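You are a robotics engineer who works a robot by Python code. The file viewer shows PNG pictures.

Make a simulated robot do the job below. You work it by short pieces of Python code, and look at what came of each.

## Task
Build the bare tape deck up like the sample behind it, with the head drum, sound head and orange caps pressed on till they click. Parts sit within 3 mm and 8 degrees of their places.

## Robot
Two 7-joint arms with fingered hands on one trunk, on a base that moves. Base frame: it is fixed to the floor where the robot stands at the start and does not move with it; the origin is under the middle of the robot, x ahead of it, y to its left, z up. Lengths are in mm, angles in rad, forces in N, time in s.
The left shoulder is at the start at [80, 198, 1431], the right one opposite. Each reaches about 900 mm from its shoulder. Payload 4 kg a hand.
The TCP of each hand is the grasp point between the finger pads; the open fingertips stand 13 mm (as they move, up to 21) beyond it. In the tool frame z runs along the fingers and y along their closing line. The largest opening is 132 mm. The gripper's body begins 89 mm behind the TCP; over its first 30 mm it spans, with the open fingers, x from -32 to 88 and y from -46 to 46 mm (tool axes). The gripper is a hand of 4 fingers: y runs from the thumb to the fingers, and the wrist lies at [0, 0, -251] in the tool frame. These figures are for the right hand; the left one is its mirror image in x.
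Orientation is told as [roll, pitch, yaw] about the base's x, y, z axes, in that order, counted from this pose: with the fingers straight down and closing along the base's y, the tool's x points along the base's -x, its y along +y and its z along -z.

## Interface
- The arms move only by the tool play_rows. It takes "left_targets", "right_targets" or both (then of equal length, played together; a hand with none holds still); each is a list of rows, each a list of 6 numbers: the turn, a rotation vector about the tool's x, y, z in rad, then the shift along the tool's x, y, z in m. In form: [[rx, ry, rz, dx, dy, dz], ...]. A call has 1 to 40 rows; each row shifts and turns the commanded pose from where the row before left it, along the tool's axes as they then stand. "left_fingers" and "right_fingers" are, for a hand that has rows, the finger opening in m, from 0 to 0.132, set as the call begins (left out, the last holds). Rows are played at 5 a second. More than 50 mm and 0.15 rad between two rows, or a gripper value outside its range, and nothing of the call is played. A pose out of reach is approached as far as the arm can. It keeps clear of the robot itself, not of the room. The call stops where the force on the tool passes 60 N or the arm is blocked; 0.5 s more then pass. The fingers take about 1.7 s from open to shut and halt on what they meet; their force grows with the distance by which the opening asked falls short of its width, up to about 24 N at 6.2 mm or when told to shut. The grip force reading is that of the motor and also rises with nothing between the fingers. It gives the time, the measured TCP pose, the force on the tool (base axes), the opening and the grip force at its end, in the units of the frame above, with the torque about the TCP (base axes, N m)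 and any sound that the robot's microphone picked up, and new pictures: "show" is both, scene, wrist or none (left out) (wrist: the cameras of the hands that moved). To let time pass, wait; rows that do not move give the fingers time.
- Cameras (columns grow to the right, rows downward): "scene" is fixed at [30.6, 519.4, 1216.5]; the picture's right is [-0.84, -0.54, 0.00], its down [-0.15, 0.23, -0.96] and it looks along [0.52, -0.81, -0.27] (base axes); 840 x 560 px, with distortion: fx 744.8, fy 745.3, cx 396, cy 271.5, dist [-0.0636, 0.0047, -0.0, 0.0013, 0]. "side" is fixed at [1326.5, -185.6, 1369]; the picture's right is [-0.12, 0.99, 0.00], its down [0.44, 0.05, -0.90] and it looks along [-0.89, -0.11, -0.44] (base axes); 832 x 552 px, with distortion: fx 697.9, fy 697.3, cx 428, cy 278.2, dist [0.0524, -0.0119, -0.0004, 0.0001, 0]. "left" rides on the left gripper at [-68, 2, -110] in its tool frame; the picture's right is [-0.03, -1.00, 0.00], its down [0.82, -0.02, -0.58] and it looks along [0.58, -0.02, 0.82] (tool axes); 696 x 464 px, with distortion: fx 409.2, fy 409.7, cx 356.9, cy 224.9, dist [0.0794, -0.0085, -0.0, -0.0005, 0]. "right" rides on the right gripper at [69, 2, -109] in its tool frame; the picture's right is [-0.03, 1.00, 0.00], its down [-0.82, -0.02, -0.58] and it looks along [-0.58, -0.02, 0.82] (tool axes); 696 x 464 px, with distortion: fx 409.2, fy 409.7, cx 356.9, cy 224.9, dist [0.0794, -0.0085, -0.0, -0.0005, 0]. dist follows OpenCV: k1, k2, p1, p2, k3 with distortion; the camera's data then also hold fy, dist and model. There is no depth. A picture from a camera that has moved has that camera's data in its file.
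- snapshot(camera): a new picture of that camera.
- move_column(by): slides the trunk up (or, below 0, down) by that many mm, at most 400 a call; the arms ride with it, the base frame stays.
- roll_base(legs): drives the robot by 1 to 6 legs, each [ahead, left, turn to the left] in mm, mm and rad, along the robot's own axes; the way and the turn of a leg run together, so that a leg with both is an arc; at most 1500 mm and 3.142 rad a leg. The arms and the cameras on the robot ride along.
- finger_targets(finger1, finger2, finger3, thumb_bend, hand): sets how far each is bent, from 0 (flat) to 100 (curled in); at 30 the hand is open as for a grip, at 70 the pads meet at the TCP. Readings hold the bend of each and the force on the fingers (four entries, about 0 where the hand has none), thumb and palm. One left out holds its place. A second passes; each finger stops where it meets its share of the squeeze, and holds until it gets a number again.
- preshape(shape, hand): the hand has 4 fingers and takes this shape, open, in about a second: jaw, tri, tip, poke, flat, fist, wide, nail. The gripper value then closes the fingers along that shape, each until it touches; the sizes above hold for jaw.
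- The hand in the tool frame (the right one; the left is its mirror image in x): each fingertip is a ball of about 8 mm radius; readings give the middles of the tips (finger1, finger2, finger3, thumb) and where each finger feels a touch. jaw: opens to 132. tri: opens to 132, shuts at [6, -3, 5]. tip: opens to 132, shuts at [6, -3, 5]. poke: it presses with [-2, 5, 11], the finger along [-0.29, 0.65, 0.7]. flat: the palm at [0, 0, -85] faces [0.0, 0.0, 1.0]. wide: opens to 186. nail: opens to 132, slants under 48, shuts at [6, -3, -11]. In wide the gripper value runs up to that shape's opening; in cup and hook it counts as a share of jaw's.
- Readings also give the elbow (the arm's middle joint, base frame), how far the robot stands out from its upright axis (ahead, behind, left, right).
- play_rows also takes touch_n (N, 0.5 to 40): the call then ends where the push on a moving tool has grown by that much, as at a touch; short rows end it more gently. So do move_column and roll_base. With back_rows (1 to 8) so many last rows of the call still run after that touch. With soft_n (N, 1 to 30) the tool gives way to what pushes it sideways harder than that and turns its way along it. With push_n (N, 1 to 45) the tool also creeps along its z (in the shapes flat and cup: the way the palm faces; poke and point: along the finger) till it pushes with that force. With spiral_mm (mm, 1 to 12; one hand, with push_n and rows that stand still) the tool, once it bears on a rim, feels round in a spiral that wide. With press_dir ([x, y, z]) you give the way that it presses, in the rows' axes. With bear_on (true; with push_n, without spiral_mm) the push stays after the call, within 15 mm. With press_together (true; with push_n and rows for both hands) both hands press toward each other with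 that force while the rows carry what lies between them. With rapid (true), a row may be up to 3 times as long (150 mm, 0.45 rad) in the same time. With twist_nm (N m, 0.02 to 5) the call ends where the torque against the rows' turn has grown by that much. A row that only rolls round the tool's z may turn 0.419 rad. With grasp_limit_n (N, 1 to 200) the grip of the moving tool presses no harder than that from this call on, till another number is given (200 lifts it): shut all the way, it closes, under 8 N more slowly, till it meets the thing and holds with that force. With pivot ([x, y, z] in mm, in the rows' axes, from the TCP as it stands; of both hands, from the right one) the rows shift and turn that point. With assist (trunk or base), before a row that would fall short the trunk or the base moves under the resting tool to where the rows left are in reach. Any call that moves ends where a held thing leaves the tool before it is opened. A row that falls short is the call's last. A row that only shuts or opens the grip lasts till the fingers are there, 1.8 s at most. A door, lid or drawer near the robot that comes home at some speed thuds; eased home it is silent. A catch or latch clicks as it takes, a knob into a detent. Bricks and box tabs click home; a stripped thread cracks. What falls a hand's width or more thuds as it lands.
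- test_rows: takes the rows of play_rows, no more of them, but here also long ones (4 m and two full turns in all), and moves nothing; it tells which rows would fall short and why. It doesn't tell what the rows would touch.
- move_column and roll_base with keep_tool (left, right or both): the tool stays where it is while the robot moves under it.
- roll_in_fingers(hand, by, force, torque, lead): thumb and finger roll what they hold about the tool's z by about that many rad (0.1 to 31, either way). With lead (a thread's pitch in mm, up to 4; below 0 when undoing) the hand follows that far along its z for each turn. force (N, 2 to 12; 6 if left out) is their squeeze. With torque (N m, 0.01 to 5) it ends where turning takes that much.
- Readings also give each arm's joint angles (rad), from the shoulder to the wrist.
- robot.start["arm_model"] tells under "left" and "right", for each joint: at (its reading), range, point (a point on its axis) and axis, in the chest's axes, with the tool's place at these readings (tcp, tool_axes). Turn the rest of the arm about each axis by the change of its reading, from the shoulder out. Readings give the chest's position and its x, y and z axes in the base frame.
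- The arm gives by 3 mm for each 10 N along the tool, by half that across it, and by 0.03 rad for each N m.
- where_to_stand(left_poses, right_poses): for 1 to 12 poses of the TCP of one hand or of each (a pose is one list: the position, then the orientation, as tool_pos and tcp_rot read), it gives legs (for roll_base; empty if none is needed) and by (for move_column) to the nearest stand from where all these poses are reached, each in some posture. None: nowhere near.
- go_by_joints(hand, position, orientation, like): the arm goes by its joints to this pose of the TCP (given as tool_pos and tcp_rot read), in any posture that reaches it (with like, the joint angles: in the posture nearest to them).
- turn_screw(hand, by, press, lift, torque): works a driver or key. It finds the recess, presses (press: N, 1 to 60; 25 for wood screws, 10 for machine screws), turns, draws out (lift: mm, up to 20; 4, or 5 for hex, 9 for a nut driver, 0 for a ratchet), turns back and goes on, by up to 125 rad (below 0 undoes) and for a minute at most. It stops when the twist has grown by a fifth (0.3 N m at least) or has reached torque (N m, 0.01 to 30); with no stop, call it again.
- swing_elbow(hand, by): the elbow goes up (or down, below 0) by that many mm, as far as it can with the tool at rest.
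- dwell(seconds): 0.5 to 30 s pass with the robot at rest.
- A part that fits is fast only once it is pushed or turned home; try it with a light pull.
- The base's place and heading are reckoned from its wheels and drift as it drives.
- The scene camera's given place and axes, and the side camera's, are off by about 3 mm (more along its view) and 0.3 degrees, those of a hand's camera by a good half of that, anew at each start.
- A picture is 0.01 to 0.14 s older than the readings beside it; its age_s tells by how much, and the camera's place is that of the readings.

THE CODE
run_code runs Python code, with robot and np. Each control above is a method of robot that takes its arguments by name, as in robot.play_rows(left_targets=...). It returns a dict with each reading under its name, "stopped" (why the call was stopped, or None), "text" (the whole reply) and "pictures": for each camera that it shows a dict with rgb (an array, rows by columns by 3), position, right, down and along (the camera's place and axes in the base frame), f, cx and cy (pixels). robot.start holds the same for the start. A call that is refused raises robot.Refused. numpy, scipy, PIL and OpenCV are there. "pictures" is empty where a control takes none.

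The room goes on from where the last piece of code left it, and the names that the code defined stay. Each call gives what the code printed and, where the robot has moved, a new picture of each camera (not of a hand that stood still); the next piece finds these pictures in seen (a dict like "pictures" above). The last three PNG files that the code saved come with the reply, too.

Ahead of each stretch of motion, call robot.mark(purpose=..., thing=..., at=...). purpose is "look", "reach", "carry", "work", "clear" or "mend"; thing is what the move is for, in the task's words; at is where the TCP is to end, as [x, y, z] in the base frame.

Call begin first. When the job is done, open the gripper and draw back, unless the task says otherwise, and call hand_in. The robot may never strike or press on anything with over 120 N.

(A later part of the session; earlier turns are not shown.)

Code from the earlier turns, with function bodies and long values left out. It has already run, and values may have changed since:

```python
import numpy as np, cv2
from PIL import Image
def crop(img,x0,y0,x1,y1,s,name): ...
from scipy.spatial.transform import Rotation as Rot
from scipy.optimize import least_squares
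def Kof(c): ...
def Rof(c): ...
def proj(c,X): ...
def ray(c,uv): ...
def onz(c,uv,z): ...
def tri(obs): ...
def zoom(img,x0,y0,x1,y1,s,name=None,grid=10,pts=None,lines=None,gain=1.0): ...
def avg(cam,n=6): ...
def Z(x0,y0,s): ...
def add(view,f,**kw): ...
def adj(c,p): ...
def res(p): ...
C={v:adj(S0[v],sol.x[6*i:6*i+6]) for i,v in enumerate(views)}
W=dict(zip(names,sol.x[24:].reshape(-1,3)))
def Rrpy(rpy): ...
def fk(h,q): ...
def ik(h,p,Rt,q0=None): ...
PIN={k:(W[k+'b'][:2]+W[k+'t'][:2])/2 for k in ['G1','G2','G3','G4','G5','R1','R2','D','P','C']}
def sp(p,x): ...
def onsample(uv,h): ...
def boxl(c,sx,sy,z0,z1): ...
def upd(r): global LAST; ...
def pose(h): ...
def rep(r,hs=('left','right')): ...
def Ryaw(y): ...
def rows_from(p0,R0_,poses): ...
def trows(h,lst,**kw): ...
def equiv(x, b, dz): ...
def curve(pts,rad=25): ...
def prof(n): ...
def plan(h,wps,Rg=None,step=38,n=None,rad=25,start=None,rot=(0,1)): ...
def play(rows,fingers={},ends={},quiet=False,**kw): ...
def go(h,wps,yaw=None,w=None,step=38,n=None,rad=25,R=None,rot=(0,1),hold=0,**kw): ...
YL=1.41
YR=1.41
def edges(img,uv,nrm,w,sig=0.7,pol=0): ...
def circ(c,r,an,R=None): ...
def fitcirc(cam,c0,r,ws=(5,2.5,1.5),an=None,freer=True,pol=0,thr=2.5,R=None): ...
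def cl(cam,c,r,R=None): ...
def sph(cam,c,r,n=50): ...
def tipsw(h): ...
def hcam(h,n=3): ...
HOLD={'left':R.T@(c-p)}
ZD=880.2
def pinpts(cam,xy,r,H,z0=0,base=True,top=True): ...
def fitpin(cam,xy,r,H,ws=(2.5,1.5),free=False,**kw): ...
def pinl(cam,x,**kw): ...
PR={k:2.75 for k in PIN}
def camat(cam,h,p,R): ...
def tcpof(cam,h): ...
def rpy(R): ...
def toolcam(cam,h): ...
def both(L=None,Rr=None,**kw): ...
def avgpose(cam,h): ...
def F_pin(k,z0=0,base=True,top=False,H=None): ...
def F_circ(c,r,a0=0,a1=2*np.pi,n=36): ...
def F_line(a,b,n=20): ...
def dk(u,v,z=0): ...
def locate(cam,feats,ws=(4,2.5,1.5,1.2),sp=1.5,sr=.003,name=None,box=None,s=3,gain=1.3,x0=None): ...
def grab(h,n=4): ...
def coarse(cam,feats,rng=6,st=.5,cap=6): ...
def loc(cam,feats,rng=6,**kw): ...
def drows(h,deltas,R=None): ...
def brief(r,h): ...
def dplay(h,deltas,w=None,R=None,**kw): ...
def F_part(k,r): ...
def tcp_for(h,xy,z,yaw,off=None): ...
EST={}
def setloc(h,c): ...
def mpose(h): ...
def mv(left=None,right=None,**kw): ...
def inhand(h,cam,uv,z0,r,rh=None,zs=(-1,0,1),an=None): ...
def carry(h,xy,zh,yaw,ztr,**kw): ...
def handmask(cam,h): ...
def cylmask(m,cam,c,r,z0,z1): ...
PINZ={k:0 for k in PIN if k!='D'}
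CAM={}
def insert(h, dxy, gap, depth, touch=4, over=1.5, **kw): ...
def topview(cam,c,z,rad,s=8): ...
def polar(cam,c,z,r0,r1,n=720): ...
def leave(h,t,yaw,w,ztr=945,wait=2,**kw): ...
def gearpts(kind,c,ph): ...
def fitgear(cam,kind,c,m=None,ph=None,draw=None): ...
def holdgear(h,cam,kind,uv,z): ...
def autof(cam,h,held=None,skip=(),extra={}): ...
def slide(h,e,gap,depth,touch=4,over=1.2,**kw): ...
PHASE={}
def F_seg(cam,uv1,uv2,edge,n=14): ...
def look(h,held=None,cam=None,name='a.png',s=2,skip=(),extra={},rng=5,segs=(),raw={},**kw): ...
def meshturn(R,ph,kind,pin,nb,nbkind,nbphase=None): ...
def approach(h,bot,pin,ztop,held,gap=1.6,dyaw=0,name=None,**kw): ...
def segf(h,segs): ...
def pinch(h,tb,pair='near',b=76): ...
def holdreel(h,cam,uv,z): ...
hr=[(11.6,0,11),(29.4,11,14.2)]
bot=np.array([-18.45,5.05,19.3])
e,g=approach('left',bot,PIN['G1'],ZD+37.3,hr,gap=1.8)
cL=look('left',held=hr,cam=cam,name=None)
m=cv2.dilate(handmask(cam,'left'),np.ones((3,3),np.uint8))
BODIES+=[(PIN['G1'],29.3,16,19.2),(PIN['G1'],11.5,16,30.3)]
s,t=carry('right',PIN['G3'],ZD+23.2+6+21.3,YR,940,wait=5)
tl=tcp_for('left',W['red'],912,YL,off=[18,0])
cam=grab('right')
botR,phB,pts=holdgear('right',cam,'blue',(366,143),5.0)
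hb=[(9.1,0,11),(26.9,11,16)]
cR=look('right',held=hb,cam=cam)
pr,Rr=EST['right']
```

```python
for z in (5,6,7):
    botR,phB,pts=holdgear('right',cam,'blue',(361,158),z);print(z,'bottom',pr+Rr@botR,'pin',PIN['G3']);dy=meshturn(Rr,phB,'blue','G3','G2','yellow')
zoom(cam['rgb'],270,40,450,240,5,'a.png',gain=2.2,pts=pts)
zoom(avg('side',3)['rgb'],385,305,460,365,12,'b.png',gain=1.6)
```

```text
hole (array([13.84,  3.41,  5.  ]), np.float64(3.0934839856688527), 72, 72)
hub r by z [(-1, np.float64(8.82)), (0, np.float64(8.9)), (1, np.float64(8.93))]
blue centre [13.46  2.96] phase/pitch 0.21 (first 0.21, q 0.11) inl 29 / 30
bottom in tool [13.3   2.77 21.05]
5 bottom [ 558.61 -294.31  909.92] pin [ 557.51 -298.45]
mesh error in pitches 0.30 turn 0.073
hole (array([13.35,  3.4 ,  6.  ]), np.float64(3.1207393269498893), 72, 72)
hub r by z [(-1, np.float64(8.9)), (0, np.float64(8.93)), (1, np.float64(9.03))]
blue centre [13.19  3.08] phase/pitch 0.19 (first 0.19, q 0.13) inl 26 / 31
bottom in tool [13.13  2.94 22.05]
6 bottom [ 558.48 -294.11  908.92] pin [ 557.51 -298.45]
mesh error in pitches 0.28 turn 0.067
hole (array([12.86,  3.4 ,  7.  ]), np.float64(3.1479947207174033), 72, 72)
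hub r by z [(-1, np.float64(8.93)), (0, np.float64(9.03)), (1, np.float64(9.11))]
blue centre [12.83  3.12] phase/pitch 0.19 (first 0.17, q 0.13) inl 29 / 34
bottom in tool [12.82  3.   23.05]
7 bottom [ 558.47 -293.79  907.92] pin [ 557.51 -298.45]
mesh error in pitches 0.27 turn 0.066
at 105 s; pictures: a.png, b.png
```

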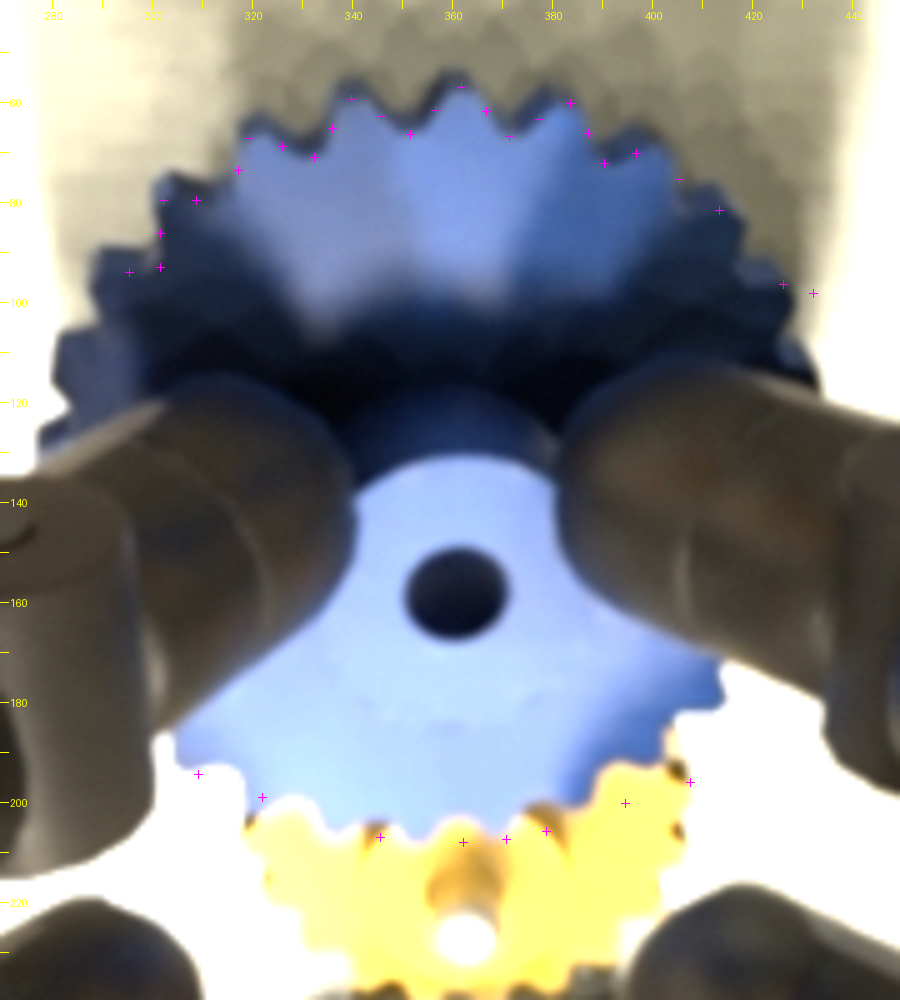

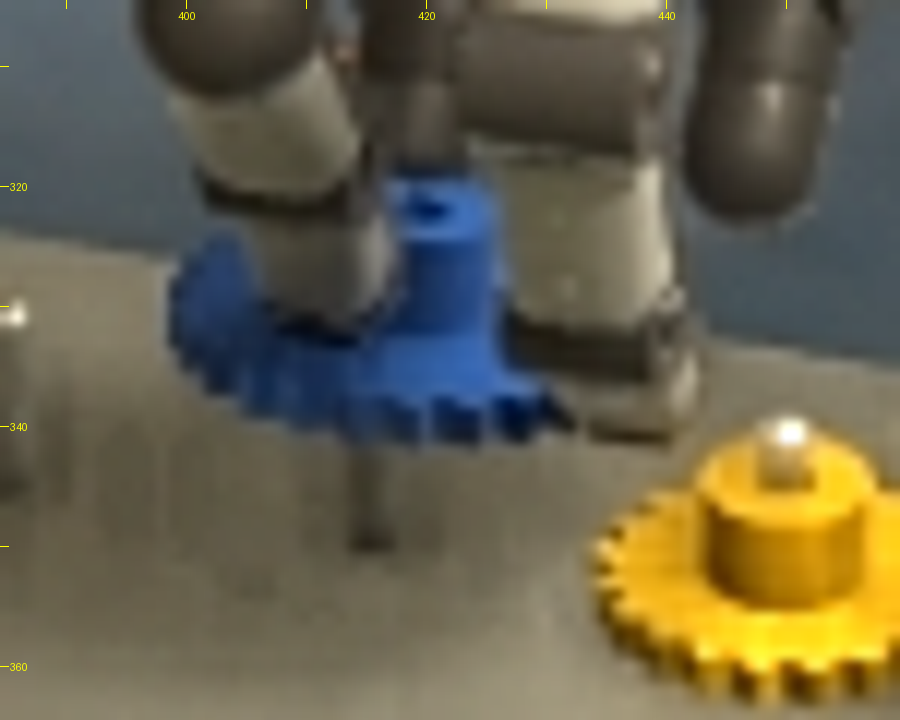

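```python
tc=toolcam(cam,'right');f=Z(270,40,5)
near={0:(460,87),-1:(352,99),-2:(262,132),-3:(178,188),-4:(110,268),1:(562,103),2:(650,143),3:(718,208),4:(775,292)}
far=[(190,765),(262,812),(340,833),(420,840),(505,835),(583,812),(660,772),(722,700)]
def gpose(p,X): return np.atleast_2d(X)@Rot.from_rotvec([p[3],p[4],0]).as_matrix().T+p[:3]
for k0 in (15,16,17):
    idx=list(near)+[k0-i for i in range(8)];uv=np.array([f(*x) for x in list(near.values())+far])
    def r(p):
        a=p[5]+np.array(idx)*2*np.pi/26;X=np.stack([26.8*np.cos(a),26.8*np.sin(a),11.25+0*a],1)
        return np.r_[(proj(tc,gpose(p,X))-uv).ravel(),3*(proj(tc,p[:3])[0]-proj(tc,[13.35,3.4,6])[0])]
    s=least_squares(r,[13.3,3.4,6,0,0,0]);print(k0,s.x[:3],s.x[3:].round(3).tolist(),'rms',np.sqrt((s.fun**2).mean()))
    if k0==15 or s.cost<best.cost:best=s
p=best.x;botR=gpose(p,[0,0,16.05])[0];print('bottom',botR,pr+Rr@botR,'axis',Rr@(botR-p[:3])/16.05)
```

```text
15 [12.37  2.91  8.48] [0.246, 0.02, 0.198] rms 4.090737063315569
16 [11.69  3.39 10.39] [0.103, 0.014, 0.077] rms 1.6440706904440259
17 [11.44  3.8  10.89] [-0.059, 0.015, -0.047] rms 4.4188271731858
bottom [11.91  1.75 26.36] [ 559.85 -293.08  904.62] axis [ 0.1  -0.03 -0.99]
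at 105 s; pictures: none, as the robot has not moved
```

```python
uvs=Z(385,305,12)(428,208)
X,e=tri([(cR,proj(tc,[13.35,3.4,6])[0]),(C['side'],uvs)]);Xt=Rr.T@(X-pr);print(X,e,Xt)
idx=list(near)+[16-i for i in range(8)]
def r(p):
    a=p[5]+np.array(idx)*2*np.pi/26;X=np.stack([p[6]*np.cos(a),p[6]*np.sin(a),11.25+0*a],1)
    return np.r_[(proj(tc,gpose(p,X))-uv).ravel(),3*(proj(tc,p[:3])[0]-proj(tc,[13.35,3.4,6])[0]),(p[2]-Xt[2])*10]
s=least_squares(r,[13.3,3.4,6,0,0,0,26.5],loss='soft_l1');p=s.x;print(p.round(3).tolist(),s.fun.round(1))
botR=gpose(p,[0,0,16.05])[0];print('bottom',botR,pr+Rr@botR,'axis',Rr@(botR-p[:3])/16.05)
dy=meshturn(Rr,p[5],'blue','G3','G2','yellow')
L=[proj(tc,gpose(p,circ([0,0,11.25],26.8,np.linspace(0,6.3,60)))),proj(tc,gpose(p,circ([0,0,11.25],24.3,np.linspace(0,6.3,60)))),proj(tc,gpose(p,circ([0,0,0],9.05,np.linspace(0,6.3,60)))),proj(tc,gpose(p,circ([0,0,11.25],9.05,np.linspace(0,6.3,60))))]
a=zoom(cam['rgb'],270,40,450,240,4,gain=2.2,lines=L)
L=[proj(C['side'],gpose(p,circ([0,0,z],r_,np.linspace(0,6.3,60)))@Rr.T+pr) for z,r_ in[(11.25,26.8),(0,9.05),(11.25,9.05)]]
b=zoom(avg('side',3)['rgb'],385,305,460,365,12,gain=1.6,lines=L);im=Image.new('RGB',(1620,800));im.paste(a,(0,0));im.paste(b,(720,0));im.save('a.png')
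```

```text
[ 557.92 -292.5   922.69] [array([1. , 1.8]), array([-0.4,  0.2])] [11.6   3.69  8.29]
[13.718, 3.425, 8.284, 0.099, -0.048, 0.078, 25.809] [  0.    0.4   0.8  -0.   -0.8   0.7  -1.1   1.4  -0.6   0.8  -0.1   0.5   0.6   0.9   1.9   0.5   1.3  -0.7  -0.9   0.   -0.8  -0.7  -0.4   0.4   0.3   0.6
   0.   -0.2   0.5  -1.   -0.1  -1.6   0.2   1.2   0.  -13.1  -0. ]
bottom [12.94  1.84 24.24] [ 559.6  -294.1   906.74] axis [ 0.11  0.03 -0.99]
mesh error in pitches 0.41 turn 0.099
at 105 s; pictures: a.png
```

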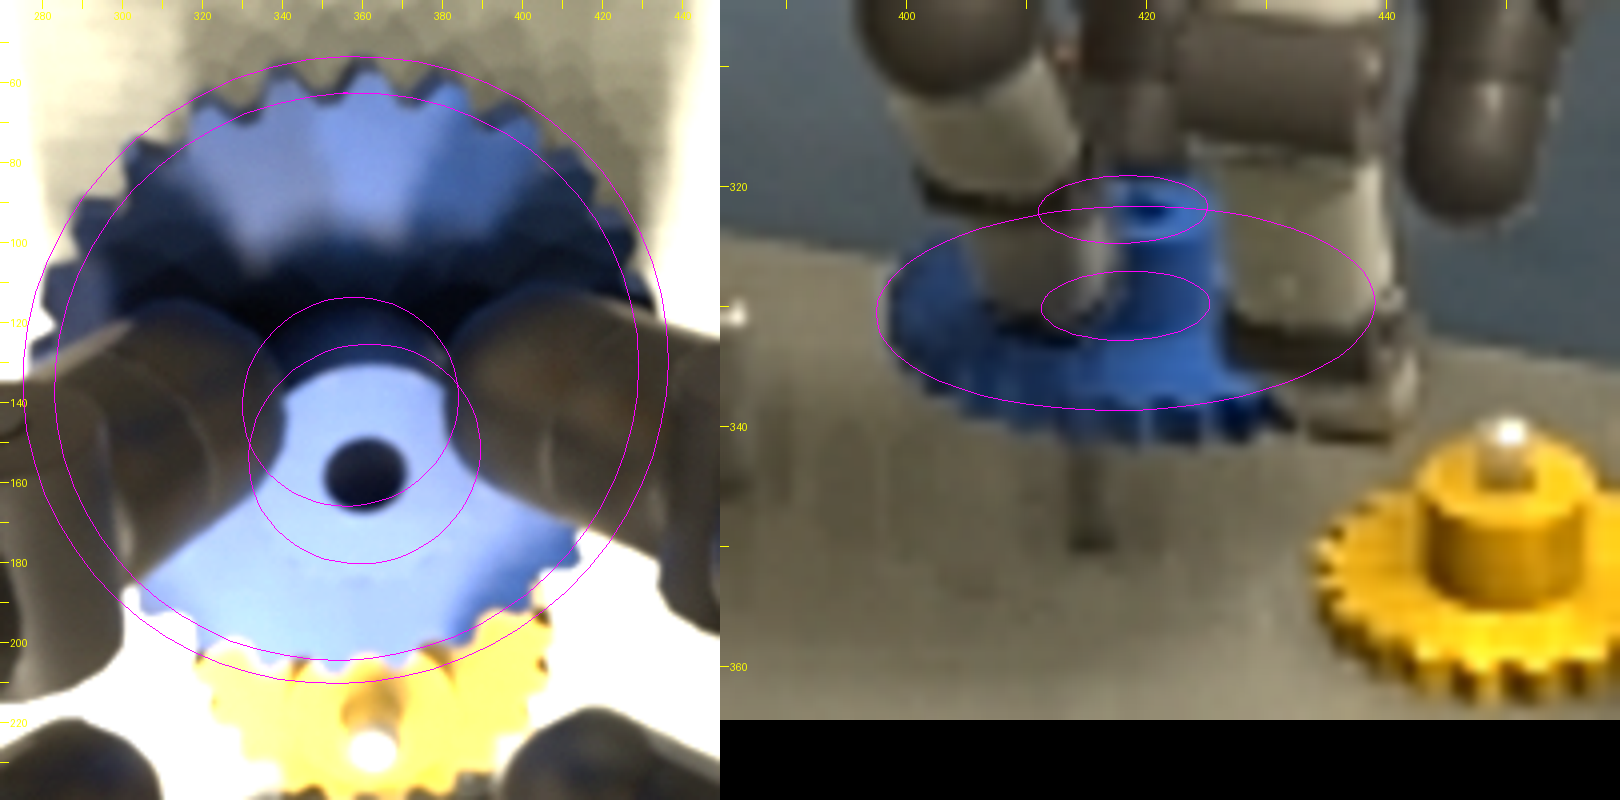

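```python
botR=np.array([11.8,1.9,25.5]);HOLD['right']=np.array([11.7,3.5,9.5])
robot.mark(purpose='mend',thing='blue gear',at=[565,-285,931])
e,g=approach('right',botR,PIN['G3'],ZD+23.2,hb,gap=1.8,dyaw=.095)
cam=CAM['right'];tc=toolcam(cam,'right');print(fitcirc(tc,[11.7,3.5,9.5],3.2,ws=(6,3,1.5)))
a=zoom(cam['rgb'],270,40,450,240,4,gain=2.2);b=zoom(avg('side',3)['rgb'],385,305,460,365,12,gain=1.6);im=Image.new('RGB',(1620,800));im.paste(a,(0,0));im.paste(b,(720,0));im.save('a.png')
```

```text
right t 106.2 stopped: None tool_pos=[565.3, -284.0, 929.8] contact_force=[-0.2, -0.1, 0.0] ft_torque=[-0.03, 0.01, 0.0] width=11.9 grasp_force=2.4 finger forces=[2.5, 0.1, 0.1, 0.0, 2.6, 0.1]
  >> right_touch [[15.7, 11.3, 7.2], None, None, [15.9, -3.3, 6.0]]
   tips [[17.8, 16.8, 7.1], [-17.5, 21.4, 4.7], [-18.2, -22.0, 4.9], [17.7, -9.6, 5.0]] read+off-aim [ 1.3   1.1  -0.92] j [-0.5   0.22  0.53  1.11  2.26  2.36 -0.6 ]
coarse [-0.5 -1.   0. ]
locate [-0.22 -1.7   0.62] [ 0.94 -0.14  2.11] {'G1': '3/8', 'G2': '1/8', 'R2': '15/15', 'red': '22/24', 'greenA': '15/24', 'eL': '10/12', 'eN': '3/8'}
right TCP in map [ 561.67 -286.82  930.44] rpy mrad [  -1.   -2. 1509.] map-read [-3.63 -2.82  0.64]
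left to correct [-1.55 -0.01] gap 1.5
(array([10.88,  3.55,  9.5 ]), np.float64(3.2262241620741996), 72, 72)
at 106 s; pictures: scene, right, side, a.png
```

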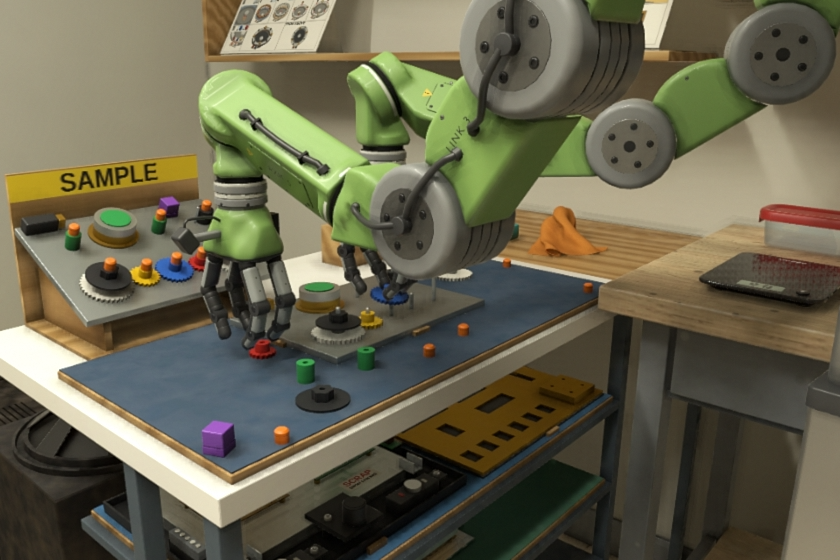

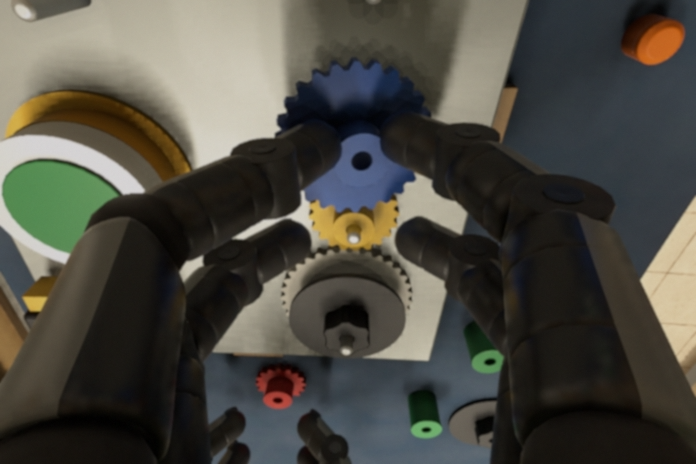

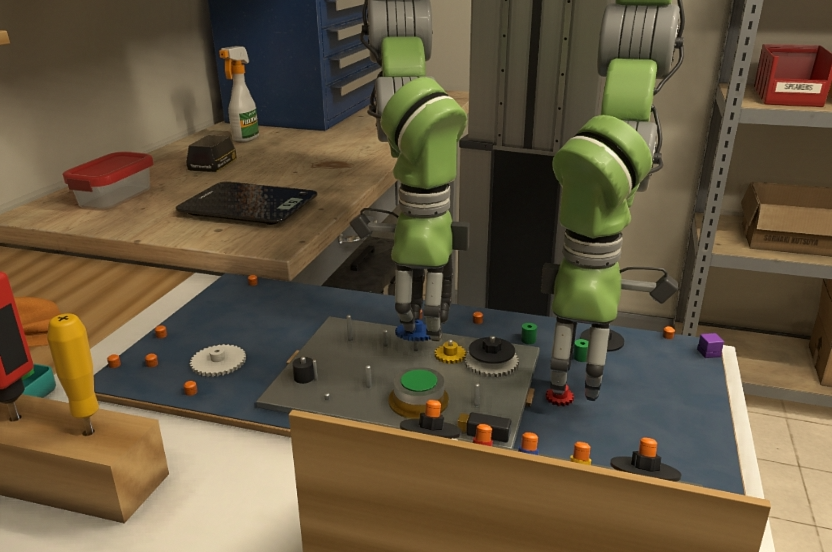

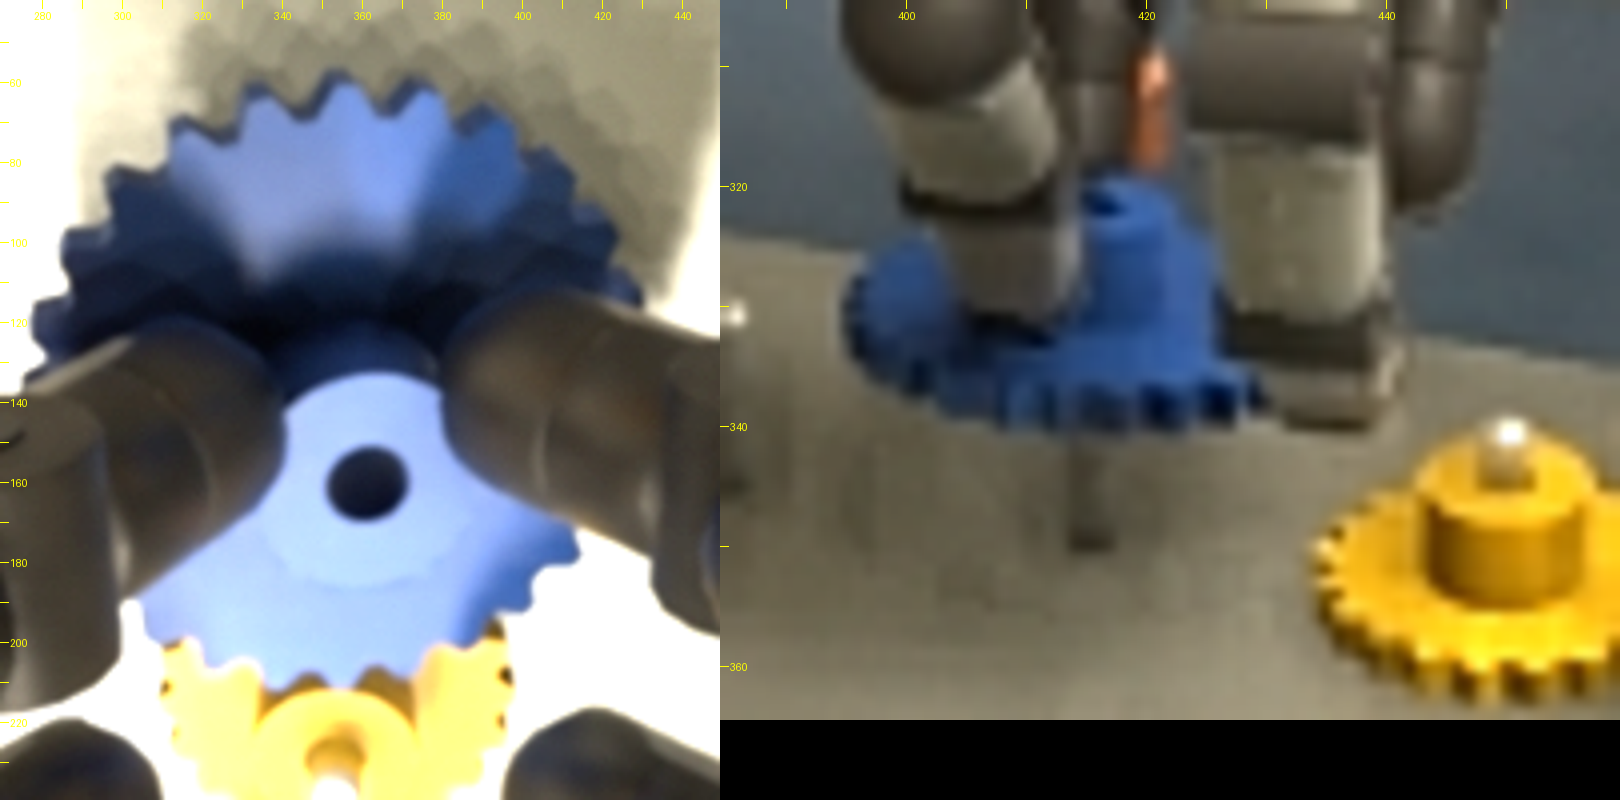

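```python
f=Z(270,40,4);pr,Rr=EST['right']
near={0:(343,83),-1:(259,95),-2:(183,128),-3:(117,177),-4:(68,246),-5:(36,326),1:(426,91),2:(500,121),3:(560,167),4:(607,227)}
far={19:(150,625),18:(207,664),17:(273,683),16:(340,685),15:(409,676),14:(472,650),13:(527,608),12:(578,550)}
for sh in (-1,0):
  for rr in (26.8,26.2):
    idx=list(near)+[k+sh-1 for k in far];uv=np.array([f(*x) for x in list(near.values())+list(far.values())])
    def r(p):
        a=p[5]+np.array(idx)*2*np.pi/26;X=np.stack([rr*np.cos(a),rr*np.sin(a),11.25+0*a],1)
        return np.r_[(proj(tc,gpose(p,X))-uv).ravel(),3*(proj(tc,p[:3])[0]-proj(tc,[10.88,3.55,9.5])[0])]
    s=least_squares(r,[11,3.4,9,0,0,0]);p=s.x;b=gpose(p,[0,0,16.05])[0];print(sh,rr,p.round(3).tolist(),'rms %.2f'%np.sqrt((s.fun**2).mean()),'bottom',pr+Rr@b,PIN['G3']);meshturn(Rr,p[5],'blue','G3','G2','yellow')
X,e_=tri([(cam,proj(tc,[10.88,3.55,9.5])[0]),(C['side'],Z(385,305,12)(1100-720,205))]);print(X,e_,Rr.T@(X-pr))
```

```text
-1 26.8 [11.058, 3.877, 9.895, 0.017, 0.03, -0.082] rms 4.15 bottom [ 557.38 -298.06  904.49] [ 557.51 -298.45]
mesh error in pitches 0.37 turn 0.088
-1 26.2 [12.347, 3.874, 7.211, 0.017, 0.025, -0.082] rms 4.13 bottom [ 557.3  -299.28  907.17] [ 557.51 -298.45]
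mesh error in pitches 0.36 turn 0.088
0 26.8 [11.477, 4.337, 8.533, -0.125, 0.05, -0.199] rms 8.08 bottom [ 554.61 -298.64  905.98] [ 557.51 -298.45]
mesh error in pitches -0.12 turn -0.029
0 26.2 [12.746, 4.311, 5.914, -0.123, 0.045, -0.199] rms 8.07 bottom [ 554.58 -299.83  908.59] [ 557.51 -298.45]
mesh error in pitches -0.12 turn -0.029
[ 557.24 -297.65  922.37] [array([0.7, 1.4]), array([-0.3,  0.2])] [11.1   3.75  8.06]
at 106 s; pictures: none, as the robot has not moved
```

```python
for sh in (-2,-3):
  for rr in (26.8,26.2):
    idx=list(near)+[k+sh-1 for k in far]
    def r(p):
        a=p[5]+np.array(idx)*2*np.pi/26;X=np.stack([rr*np.cos(a),rr*np.sin(a),11.25+0*a],1)
        return np.r_[(proj(tc,gpose(p,X))-uv).ravel(),3*(proj(tc,p[:3])[0]-proj(tc,[10.88,3.55,9.5])[0])]
    s=least_squares(r,[11,3.4,9,0,0,0]);p=s.x;b=gpose(p,[0,0,16.05])[0];print(sh,rr,p.round(3).tolist(),'rms %.2f'%np.sqrt((s.fun**2).mean()),'bottom',pr+Rr@b,PIN['G3']);meshturn(Rr,p[5],'blue','G3','G2','yellow')
```

```text
-2 26.8 [11.082, 3.461, 9.792, 0.167, 0.018, 0.038] rms 1.21 bottom [ 560.2  -298.08  904.81] [ 557.51 -298.45]
mesh error in pitches -0.14 turn -0.034
-2 26.2 [12.369, 3.478, 7.113, 0.166, 0.014, 0.037] rms 1.14 bottom [ 560.08 -299.3   907.48] [ 557.51 -298.45]
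mesh error in pitches -0.14 turn -0.034
-3 26.8 [11.526, 3.003, 8.231, 0.305, 0.019, 0.154] rms 4.22 bottom [ 562.77 -298.69  906.89] [ 557.51 -298.45]
mesh error in pitches 0.34 turn 0.082
-3 26.2 [12.79, 3.043, 5.624, 0.302, 0.014, 0.154] rms 4.20 bottom [ 562.61 -299.88  909.48] [ 557.51 -298.45]
mesh error in pitches 0.34 turn 0.082
at 106 s; pictures: none, as the robot has not moved
```

```python
robot.mark(purpose='mend',thing='blue gear',at=[565,-284,904])
z0=pose('right')[0][2]
r=dplay('right',[[-2.9,-.1,-.6],[0,0,-1.5],[0,0,-2.5],[.7,0,-2.5],[1.2,0,-3],[1.,0,-3.5],[0,0,-4],[0,0,-4],[0,0,-3],[0,0,-1.5],[0,0,-1.5]],R=Rr,touch_n=4);EST.pop('right',None);print(z0-pose('right')[0][2])
```

```text
t 108.9 stopped: None tool_pos=[564.1, -284.9, 905.1] contact_force=[-1.8, 0.1, 1.6] ft_torque=[-0.01, 0.03, 0.0] width=12.3 grasp_force=1.9 finger forces=[3.3, 0.0, 0.0, 0.0, 0.3, 0.0]
  >> right_touch [[16.8, 11.8, 11.1], None, None, None]
24.699999999999932
at 109 s; pictures: scene, right, side
```

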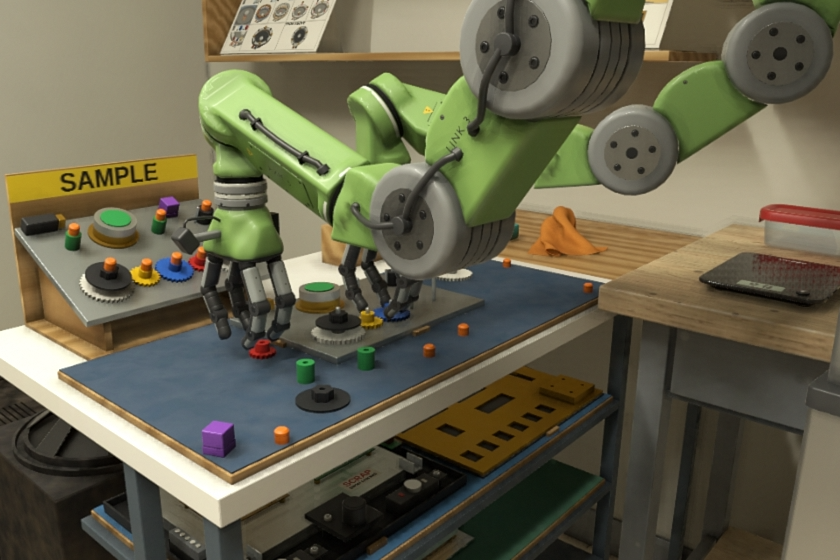

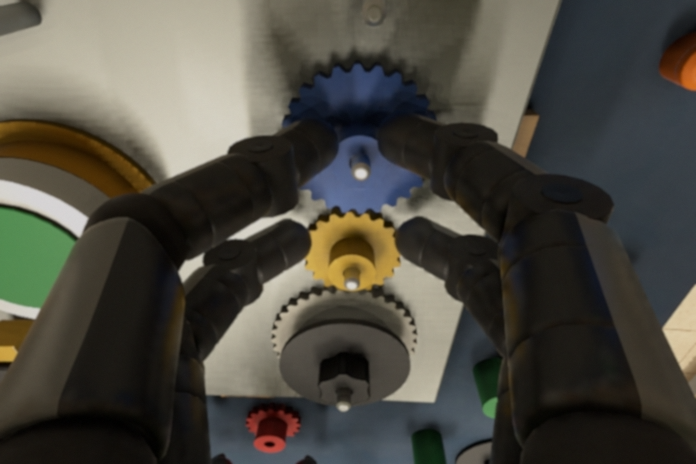

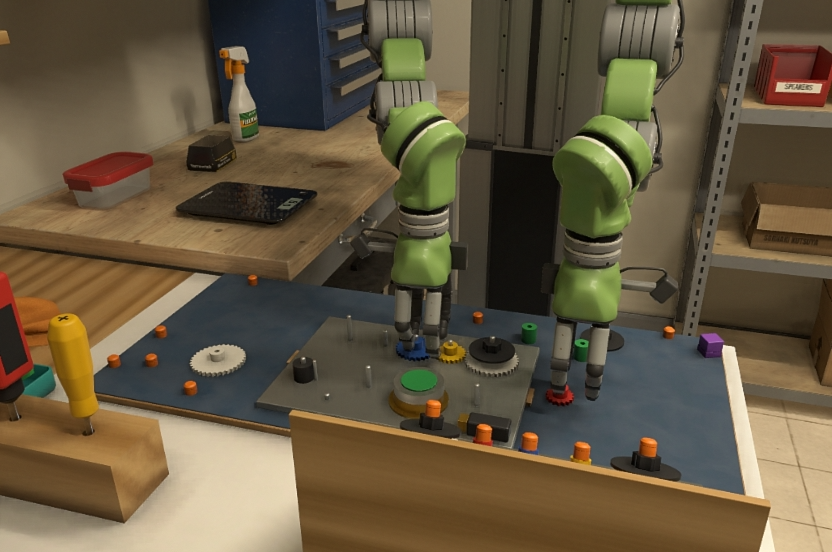

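```python
cam=grab('right');cR=look('right',held=hb,cam=cam,name=None,skip=('G3',))
m=cv2.dilate(handmask(cam,'right'),np.ones((3,3),np.uint8));cylmask(m,cR,PIN['G3'],9.8,ZD+5,ZD+16)
c,PHASE['G3'],_=fitgear(cR,'blue',[*PIN['G3'],ZD+4.8],m);print(PIN['G3'])
PINZ['G3']=16;BODIES+=[(PIN['G3'],26.8,0,5),(PIN['G3'],9.1,0,16)]
cL=look('left',name=None);c=fitcirc(cL,W['red'],3.25,ws=(3,1.5));print(c,fitcirc(cL,c[0],9.05,ws=(2,1.5)))
tl=tcp_for('left',c[0],890.7,YL,off=[18,0]);tr=tcp_for('right',W['whiteA'],910,YR)
robot.mark(purpose='clear',thing='blue gear',at=tr.round().tolist())
r=mv(left=dict(wps=[tl+[0,0,10],tl],yaw=YL,step=7,rad=6,wait=6),right=leave('right',tr,YR,30,ztr=942),grasp_limit_n=16)
cam=grab('left');tc=toolcam(cam,'left');c=fitcirc(tc,[18,0,4.5],3.25,ws=(8,4,2));print('red in tool',c,[fitcirc(tc,onz(tc,proj(tc,c[0])[0],z),9.05,ws=(2,1.5))[:2] for z in(3.5,4.5,5.5)])
```

```text
coarse [-0.5 -1.   0. ]
locate [-0.13 -0.24 -0.68] [-1.7   0.46 -0.91] {'G1': '4/8', 'G2': '2/8', 'G4': '4/7', 'R2': '16/17', 'red': '14/24', 'eL': '6/9', 'eN': '10/10'}
right TCP in map [ 561.19 -287.7   904.49] rpy mrad [   1.    2. 1506.] map-read [-2.91 -2.8  -0.61]
blue centre [ 557.61 -298.37] phase/pitch 0.23 (first 0.25, q 0.55) inl 54 / 61
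[ 557.51 -298.45]
coarse [1.  0.5 0. ]
locate [1.19 0.37 0.96] [ 2.3  -0.31 -1.73] {'G1': '2/8', 'G2': '1/8', 'R1': '39/55', 'red': '23/24', 'greenA': '16/16', 'eL': '7/7'}
left TCP in map [630.84 -95.16 910.49] rpy mrad [   0.   -3. 1406.] map-read [-3.76  1.34  1.19]
(array([ 626.4 , -115.04,  886.25]), np.float64(3.3646189677109586), 72, 72) (array([ 626.39, -115.09,  886.25]), np.float64(9.161618856947124), 72, 72)
left t 111.8 stopped: None tool_pos=[630.6, -101.2, 890.9] contact_force=[0.2, 0.1, 0.0] ft_torque=[-0.02, 0.0, -0.02] width=30.6 grasp_force=0.1 finger forces=[0.0, 0.0, 0.0, 0.0, 0.1, 0.0]
   tips [[-18.7, 22.6, 5.7], [18.3, 22.2, 5.2], [18.3, -22.6, 4.6], [-17.8, -21.4, 4.8]] read+off-aim [-2.44 -2.58  1.39] j [ 0.08  0.24  0.14  1.51  2.24  2.4  -0.86]
right t 111.8 stopped: None tool_pos=[606.0, -532.9, 908.5] contact_force=[0.1, 0.3, 0.9] ft_torque=[0.02, -0.02, -0.02] width=31.0 grasp_force=0.0 finger forces=[0.0, 0.1, 0.0, 0.1, 0.0, 0.0]
   tips [[17.9, 23.2, 5.2], [-18.0, 23.5, 5.1], [-18.4, -23.6, 4.6], [17.4, -23.6, 5.1]] read+off-aim [ 0.33 -2.46 -2.11] j [-0.01  0.45  0.38  0.89  2.42  2.12 -0.84]
red in tool (array([16.68, -0.88,  4.5 ]), np.float64(3.351519443165042), 72, 72) [(array([15.97, -0.86,  3.5 ]), np.float64(9.031424998577647)), (array([16.71, -0.89,  4.5 ]), np.float64(9.110996202780312)), (array([17.45, -0.91,  5.5 ]), np.float64(9.19056670956839))]
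at 112 s; pictures: scene, right, left, side
```

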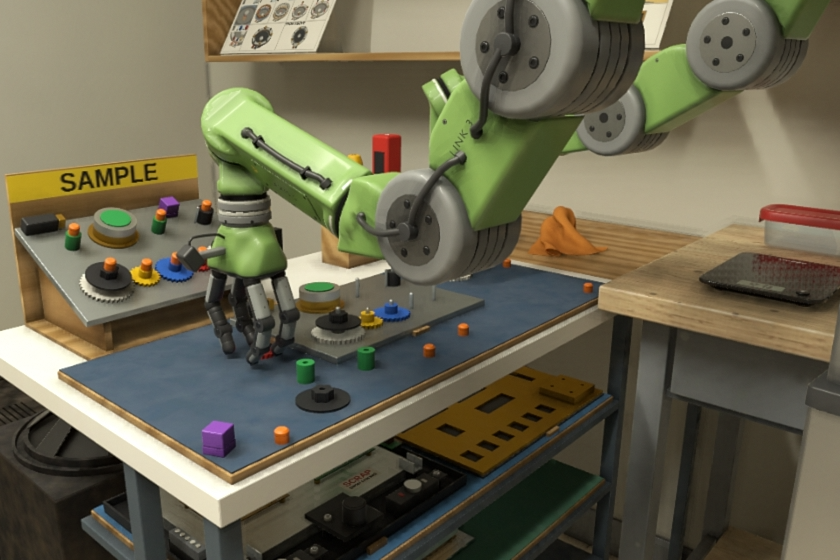

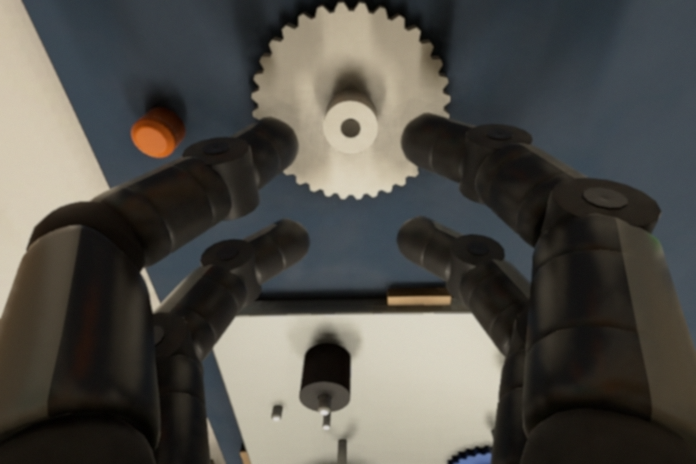

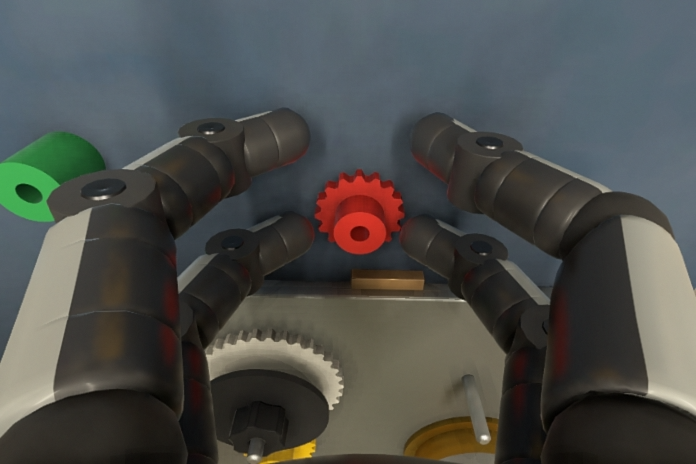

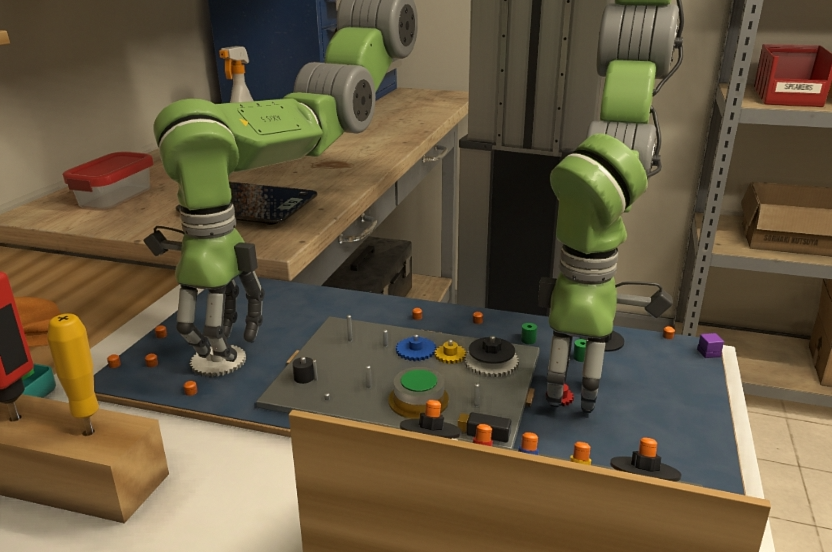

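```python
pl,Rl=mpose('left');EST['left']=(pl+Rl@[-1.6*0,0,0],Rl)
robot.mark(purpose='reach',thing='red gear',at=(pl+Rl@[-1.,0,0]).round().tolist())
r=mv(left=dict(wps=[pl+Rl@[-1.0,-.4,0]],n=1))
cam=grab('left');tc=toolcam(cam,'left');c=fitcirc(tc,[18,0,4.4],3.3,ws=(6,3,1.5));print('red in tool',c,[fitcirc(tc,onz(tc,proj(tc,c[0])[0],z),9.05,ws=(2,1.5))[:2] for z in(3.5,4.5,5.5)])
if abs(c[0][0]-18.1)<1.1:
    r=pinch('left',68,pair='far',b=68);cam=grab('left');tc=toolcam(cam,'left');c=fitcirc(tc,[18,0,4.4],3.3,ws=(10,6,3,1.5));print(c)
```

```text
left t 112.3 stopped: None tool_pos=[631.6, -99.5, 889.1] contact_force=[-0.3, 0.1, 0.4] ft_torque=[0.03, 0.06, 0.01] width=30.6 grasp_force=0.0 finger forces=[0.0, 0.0, 0.0, 0.0, 0.0, 0.0]
   tips [[-18.7, 22.6, 5.7], [18.3, 22.2, 5.2], [18.3, -22.6, 4.6], [-17.8, -21.4, 4.8]] read+off-aim [-1.99 -1.81 -0.41] j [ 0.08  0.24  0.14  1.5   2.24  2.39 -0.86]
red in tool (array([17.95, -0.52,  4.4 ]), np.float64(3.387260631721115), 72, 72) [(array([17.29, -0.49,  3.5 ]), np.float64(9.108595586960325)), (array([18.04, -0.52,  4.5 ]), np.float64(9.188847842871576)), (array([18.79, -0.54,  5.5 ]), np.float64(9.269099711134901))]
left t 113.6 stopped: None tool_pos=[630.4, -99.5, 891.0] contact_force=[-0.3, 0.7, 3.5] ft_torque=[-0.04, 0.07, -0.01] width=30.3 grasp_force=5.5 finger forces=[0.1, 5.8, 4.3, 0.1, 0.1, 0.0]
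  >> left_mean force [-0.22, 0.11, 1.71]
  >> left_touch [None, [17.3, 14.9, 14.3], [18.8, -15.3, 15.2], None]
   tips [[-18.7, 22.6, 5.7], [17.6, 16.1, 6.9], [18.4, -16.4, 7.1], [-17.8, -21.4, 4.8]] [61.0, 64.0, 65.0, 61.0]
(array([16.56,  0.1 ,  4.4 ]), np.float64(3.330043077720375), 72, 72)
at 114 s; pictures: scene, side
```

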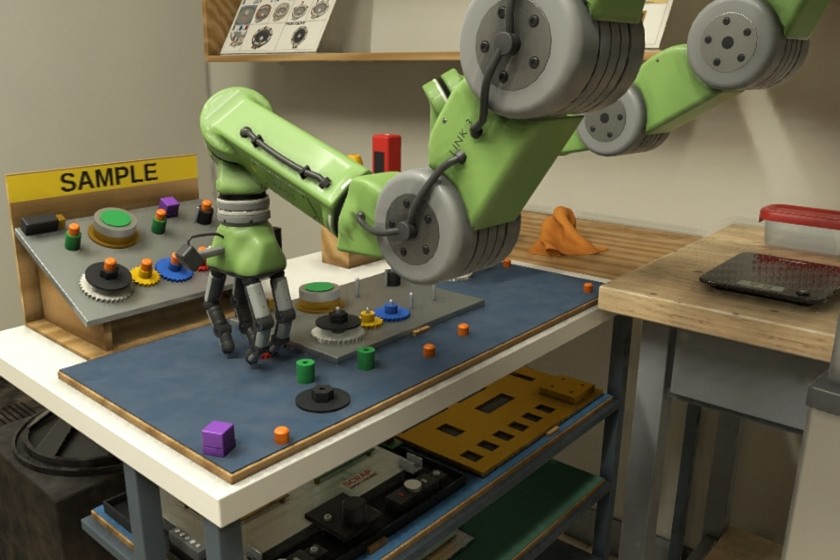

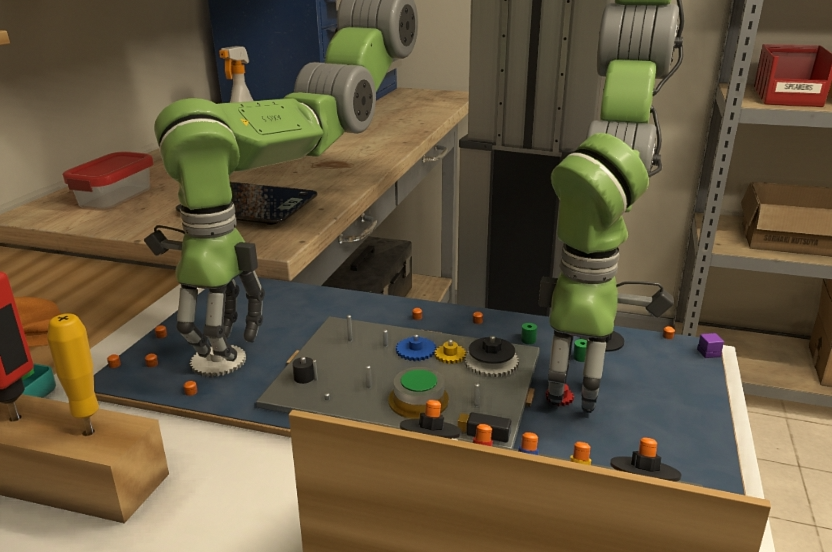

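```python
def zfit(h,cam,uv,z0,r,an=None):
    tc=toolcam(cam,h);o=np.array([[*(x:=fitcirc(tc,onz(tc,uv,z0+dz),r,ws=(3,2,1.5),an=an))[0],x[1],x[2]] for dz in(-1.,1.)])
    t=(r-o[0,3])/(o[1,3]-o[0,3]);return o[0]+t*(o[1]-o[0])
pl,Rl=mpose('left')
robot.mark(purpose='mend',thing='red gear',at=(pl+[0,0,1.3]).round().tolist())
r=mv(left=dict(wps=[pl+[0,0,1.3]],n=1,wait=1,w=26))
cam=grab('left');tc=toolcam(cam,'left');c=fitcirc(tc,[18,0,5],3.3,ws=(6,3,1.5));print('red in tool',c,zfit('left',cam,proj(tc,c[0])[0],5,9.15))
cL=look('left',cam=cam,name=None,skip=('red',));print(EST['left'][0][2]-886.25)
```

```text
left t 114.5 stopped: None tool_pos=[630.4, -99.0, 891.0] contact_force=[-0.2, 0.8, 0.5] ft_torque=[-0.01, 0.01, -0.01] width=21.8 grasp_force=0.0 finger forces=[0.1, 0.2, 0.0, 0.0, 0.0, 0.0]
   tips [[-17.3, 21.1, 4.9], [17.3, 16.6, 6.9], [18.1, -17.3, 5.5], [-17.3, -20.8, 5.5]] read+off-aim [-3.19 -1.31  0.19] j [ 0.08  0.24  0.14  1.5   2.24  2.4  -0.86]
red in tool (array([17.05, -0.15,  5.  ]), np.float64(3.3449897414500103), 72, 72) [17.69 -0.16  5.83  9.15 72.  ]
coarse [0.5 0.  0. ]
locate [0.63 0.59 0.31] [-1.57 -2.01 -0.86] {'R1': '14/21', 'greenA': '22/24', 'eL': '6/9'}
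left TCP in map [627.88 -97.47 891.64] rpy mrad [  -3.    6. 1417.] map-read [-2.52  1.53  0.64]
5.389969982941807
at 114 s; pictures: scene, left, side
```

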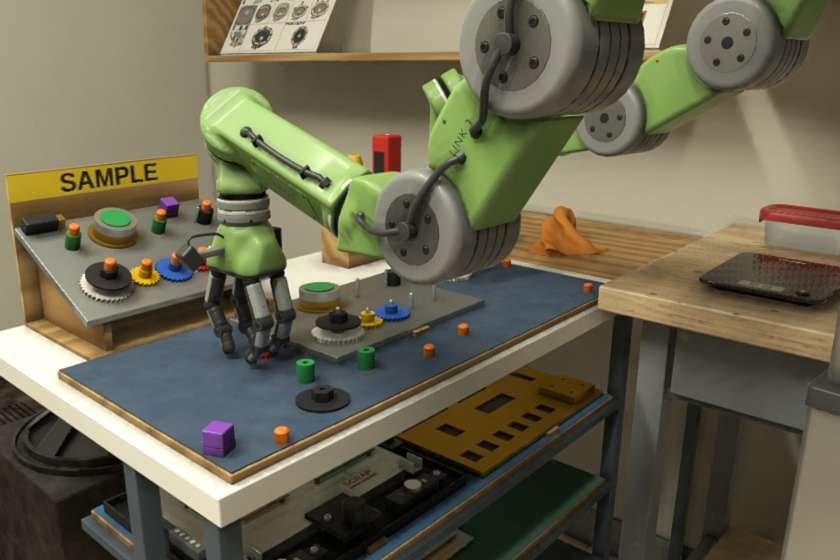

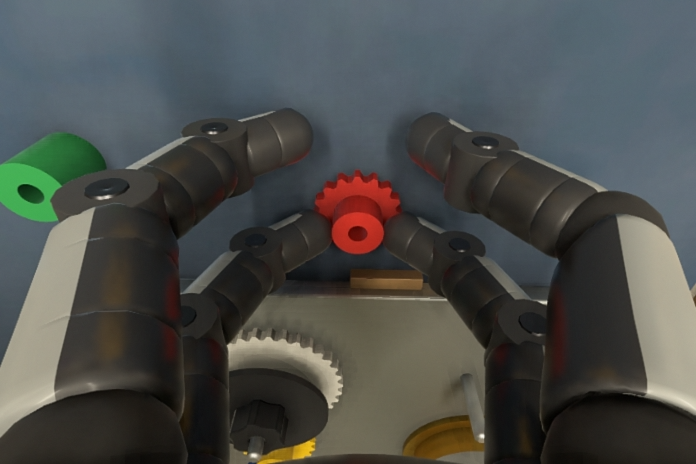

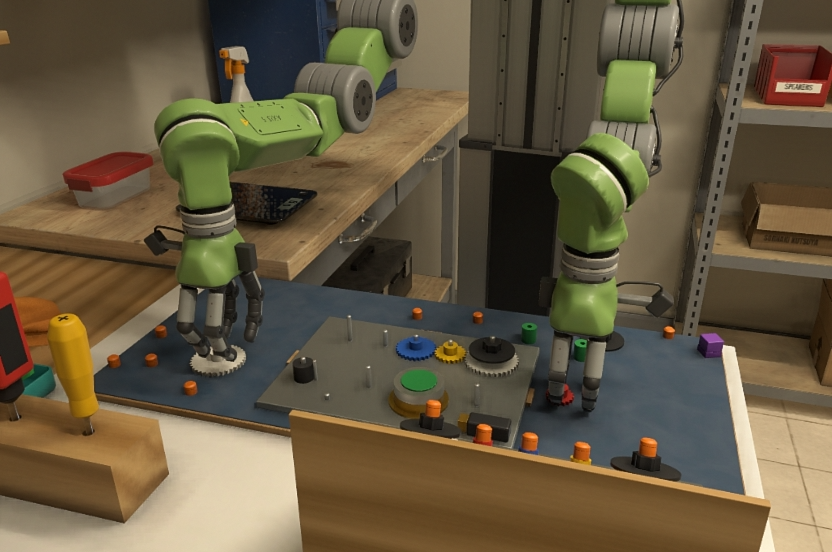

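```python
r=pinch('left',68,pair='far',b=68);cam=grab('left');tc=toolcam(cam,'left');c=fitcirc(tc,[17.5,0,5.5],3.3,ws=(8,4,1.5));print(c)
bot,phR,pts=holdgear('left',cam,'red',proj(tc,c[0])[0],5.5);zoom(cam['rgb'],290,150,430,280,6,'a.png',gain=1.5,pts=pts)
```

```text
left t 115.4 stopped: None tool_pos=[631.5, -98.5, 891.3] contact_force=[-0.2, 0.9, 0.3] ft_torque=[0.01, -0.01, -0.01] width=26.8 grasp_force=5.3 finger forces=[0.1, 5.4, 4.9, 0.0, 0.0, 0.0]
  >> left_mean force [-0.06, 0.35, 0.79]
  >> left_touch [None, [14.6, 15.3, 14.5], [17.7, -15.2, 15.2], None]
   tips [[-17.3, 21.1, 4.9], [17.9, 16.0, 6.5], [18.2, -15.4, 7.2], [-17.3, -20.8, 5.5]] [62.0, 65.0, 65.0, 62.0]
(array([17.87, -0.06,  5.5 ]), np.float64(3.3559588324552934), 72, 72)
hole (array([17.87, -0.06,  5.5 ]), np.float64(3.355958957696162), 72, 72)
hub r by z [(-1, np.float64(9.02)), (0, np.float64(9.1)), (1, np.float64(9.18))]
red centre [18.   -0.01] phase/pitch -0.07 (first -0.07, q 0.62) inl 25 / 25
bottom in tool [18.05  0.01 21.55]
at 115 s; pictures: scene, left, side, a.png
```

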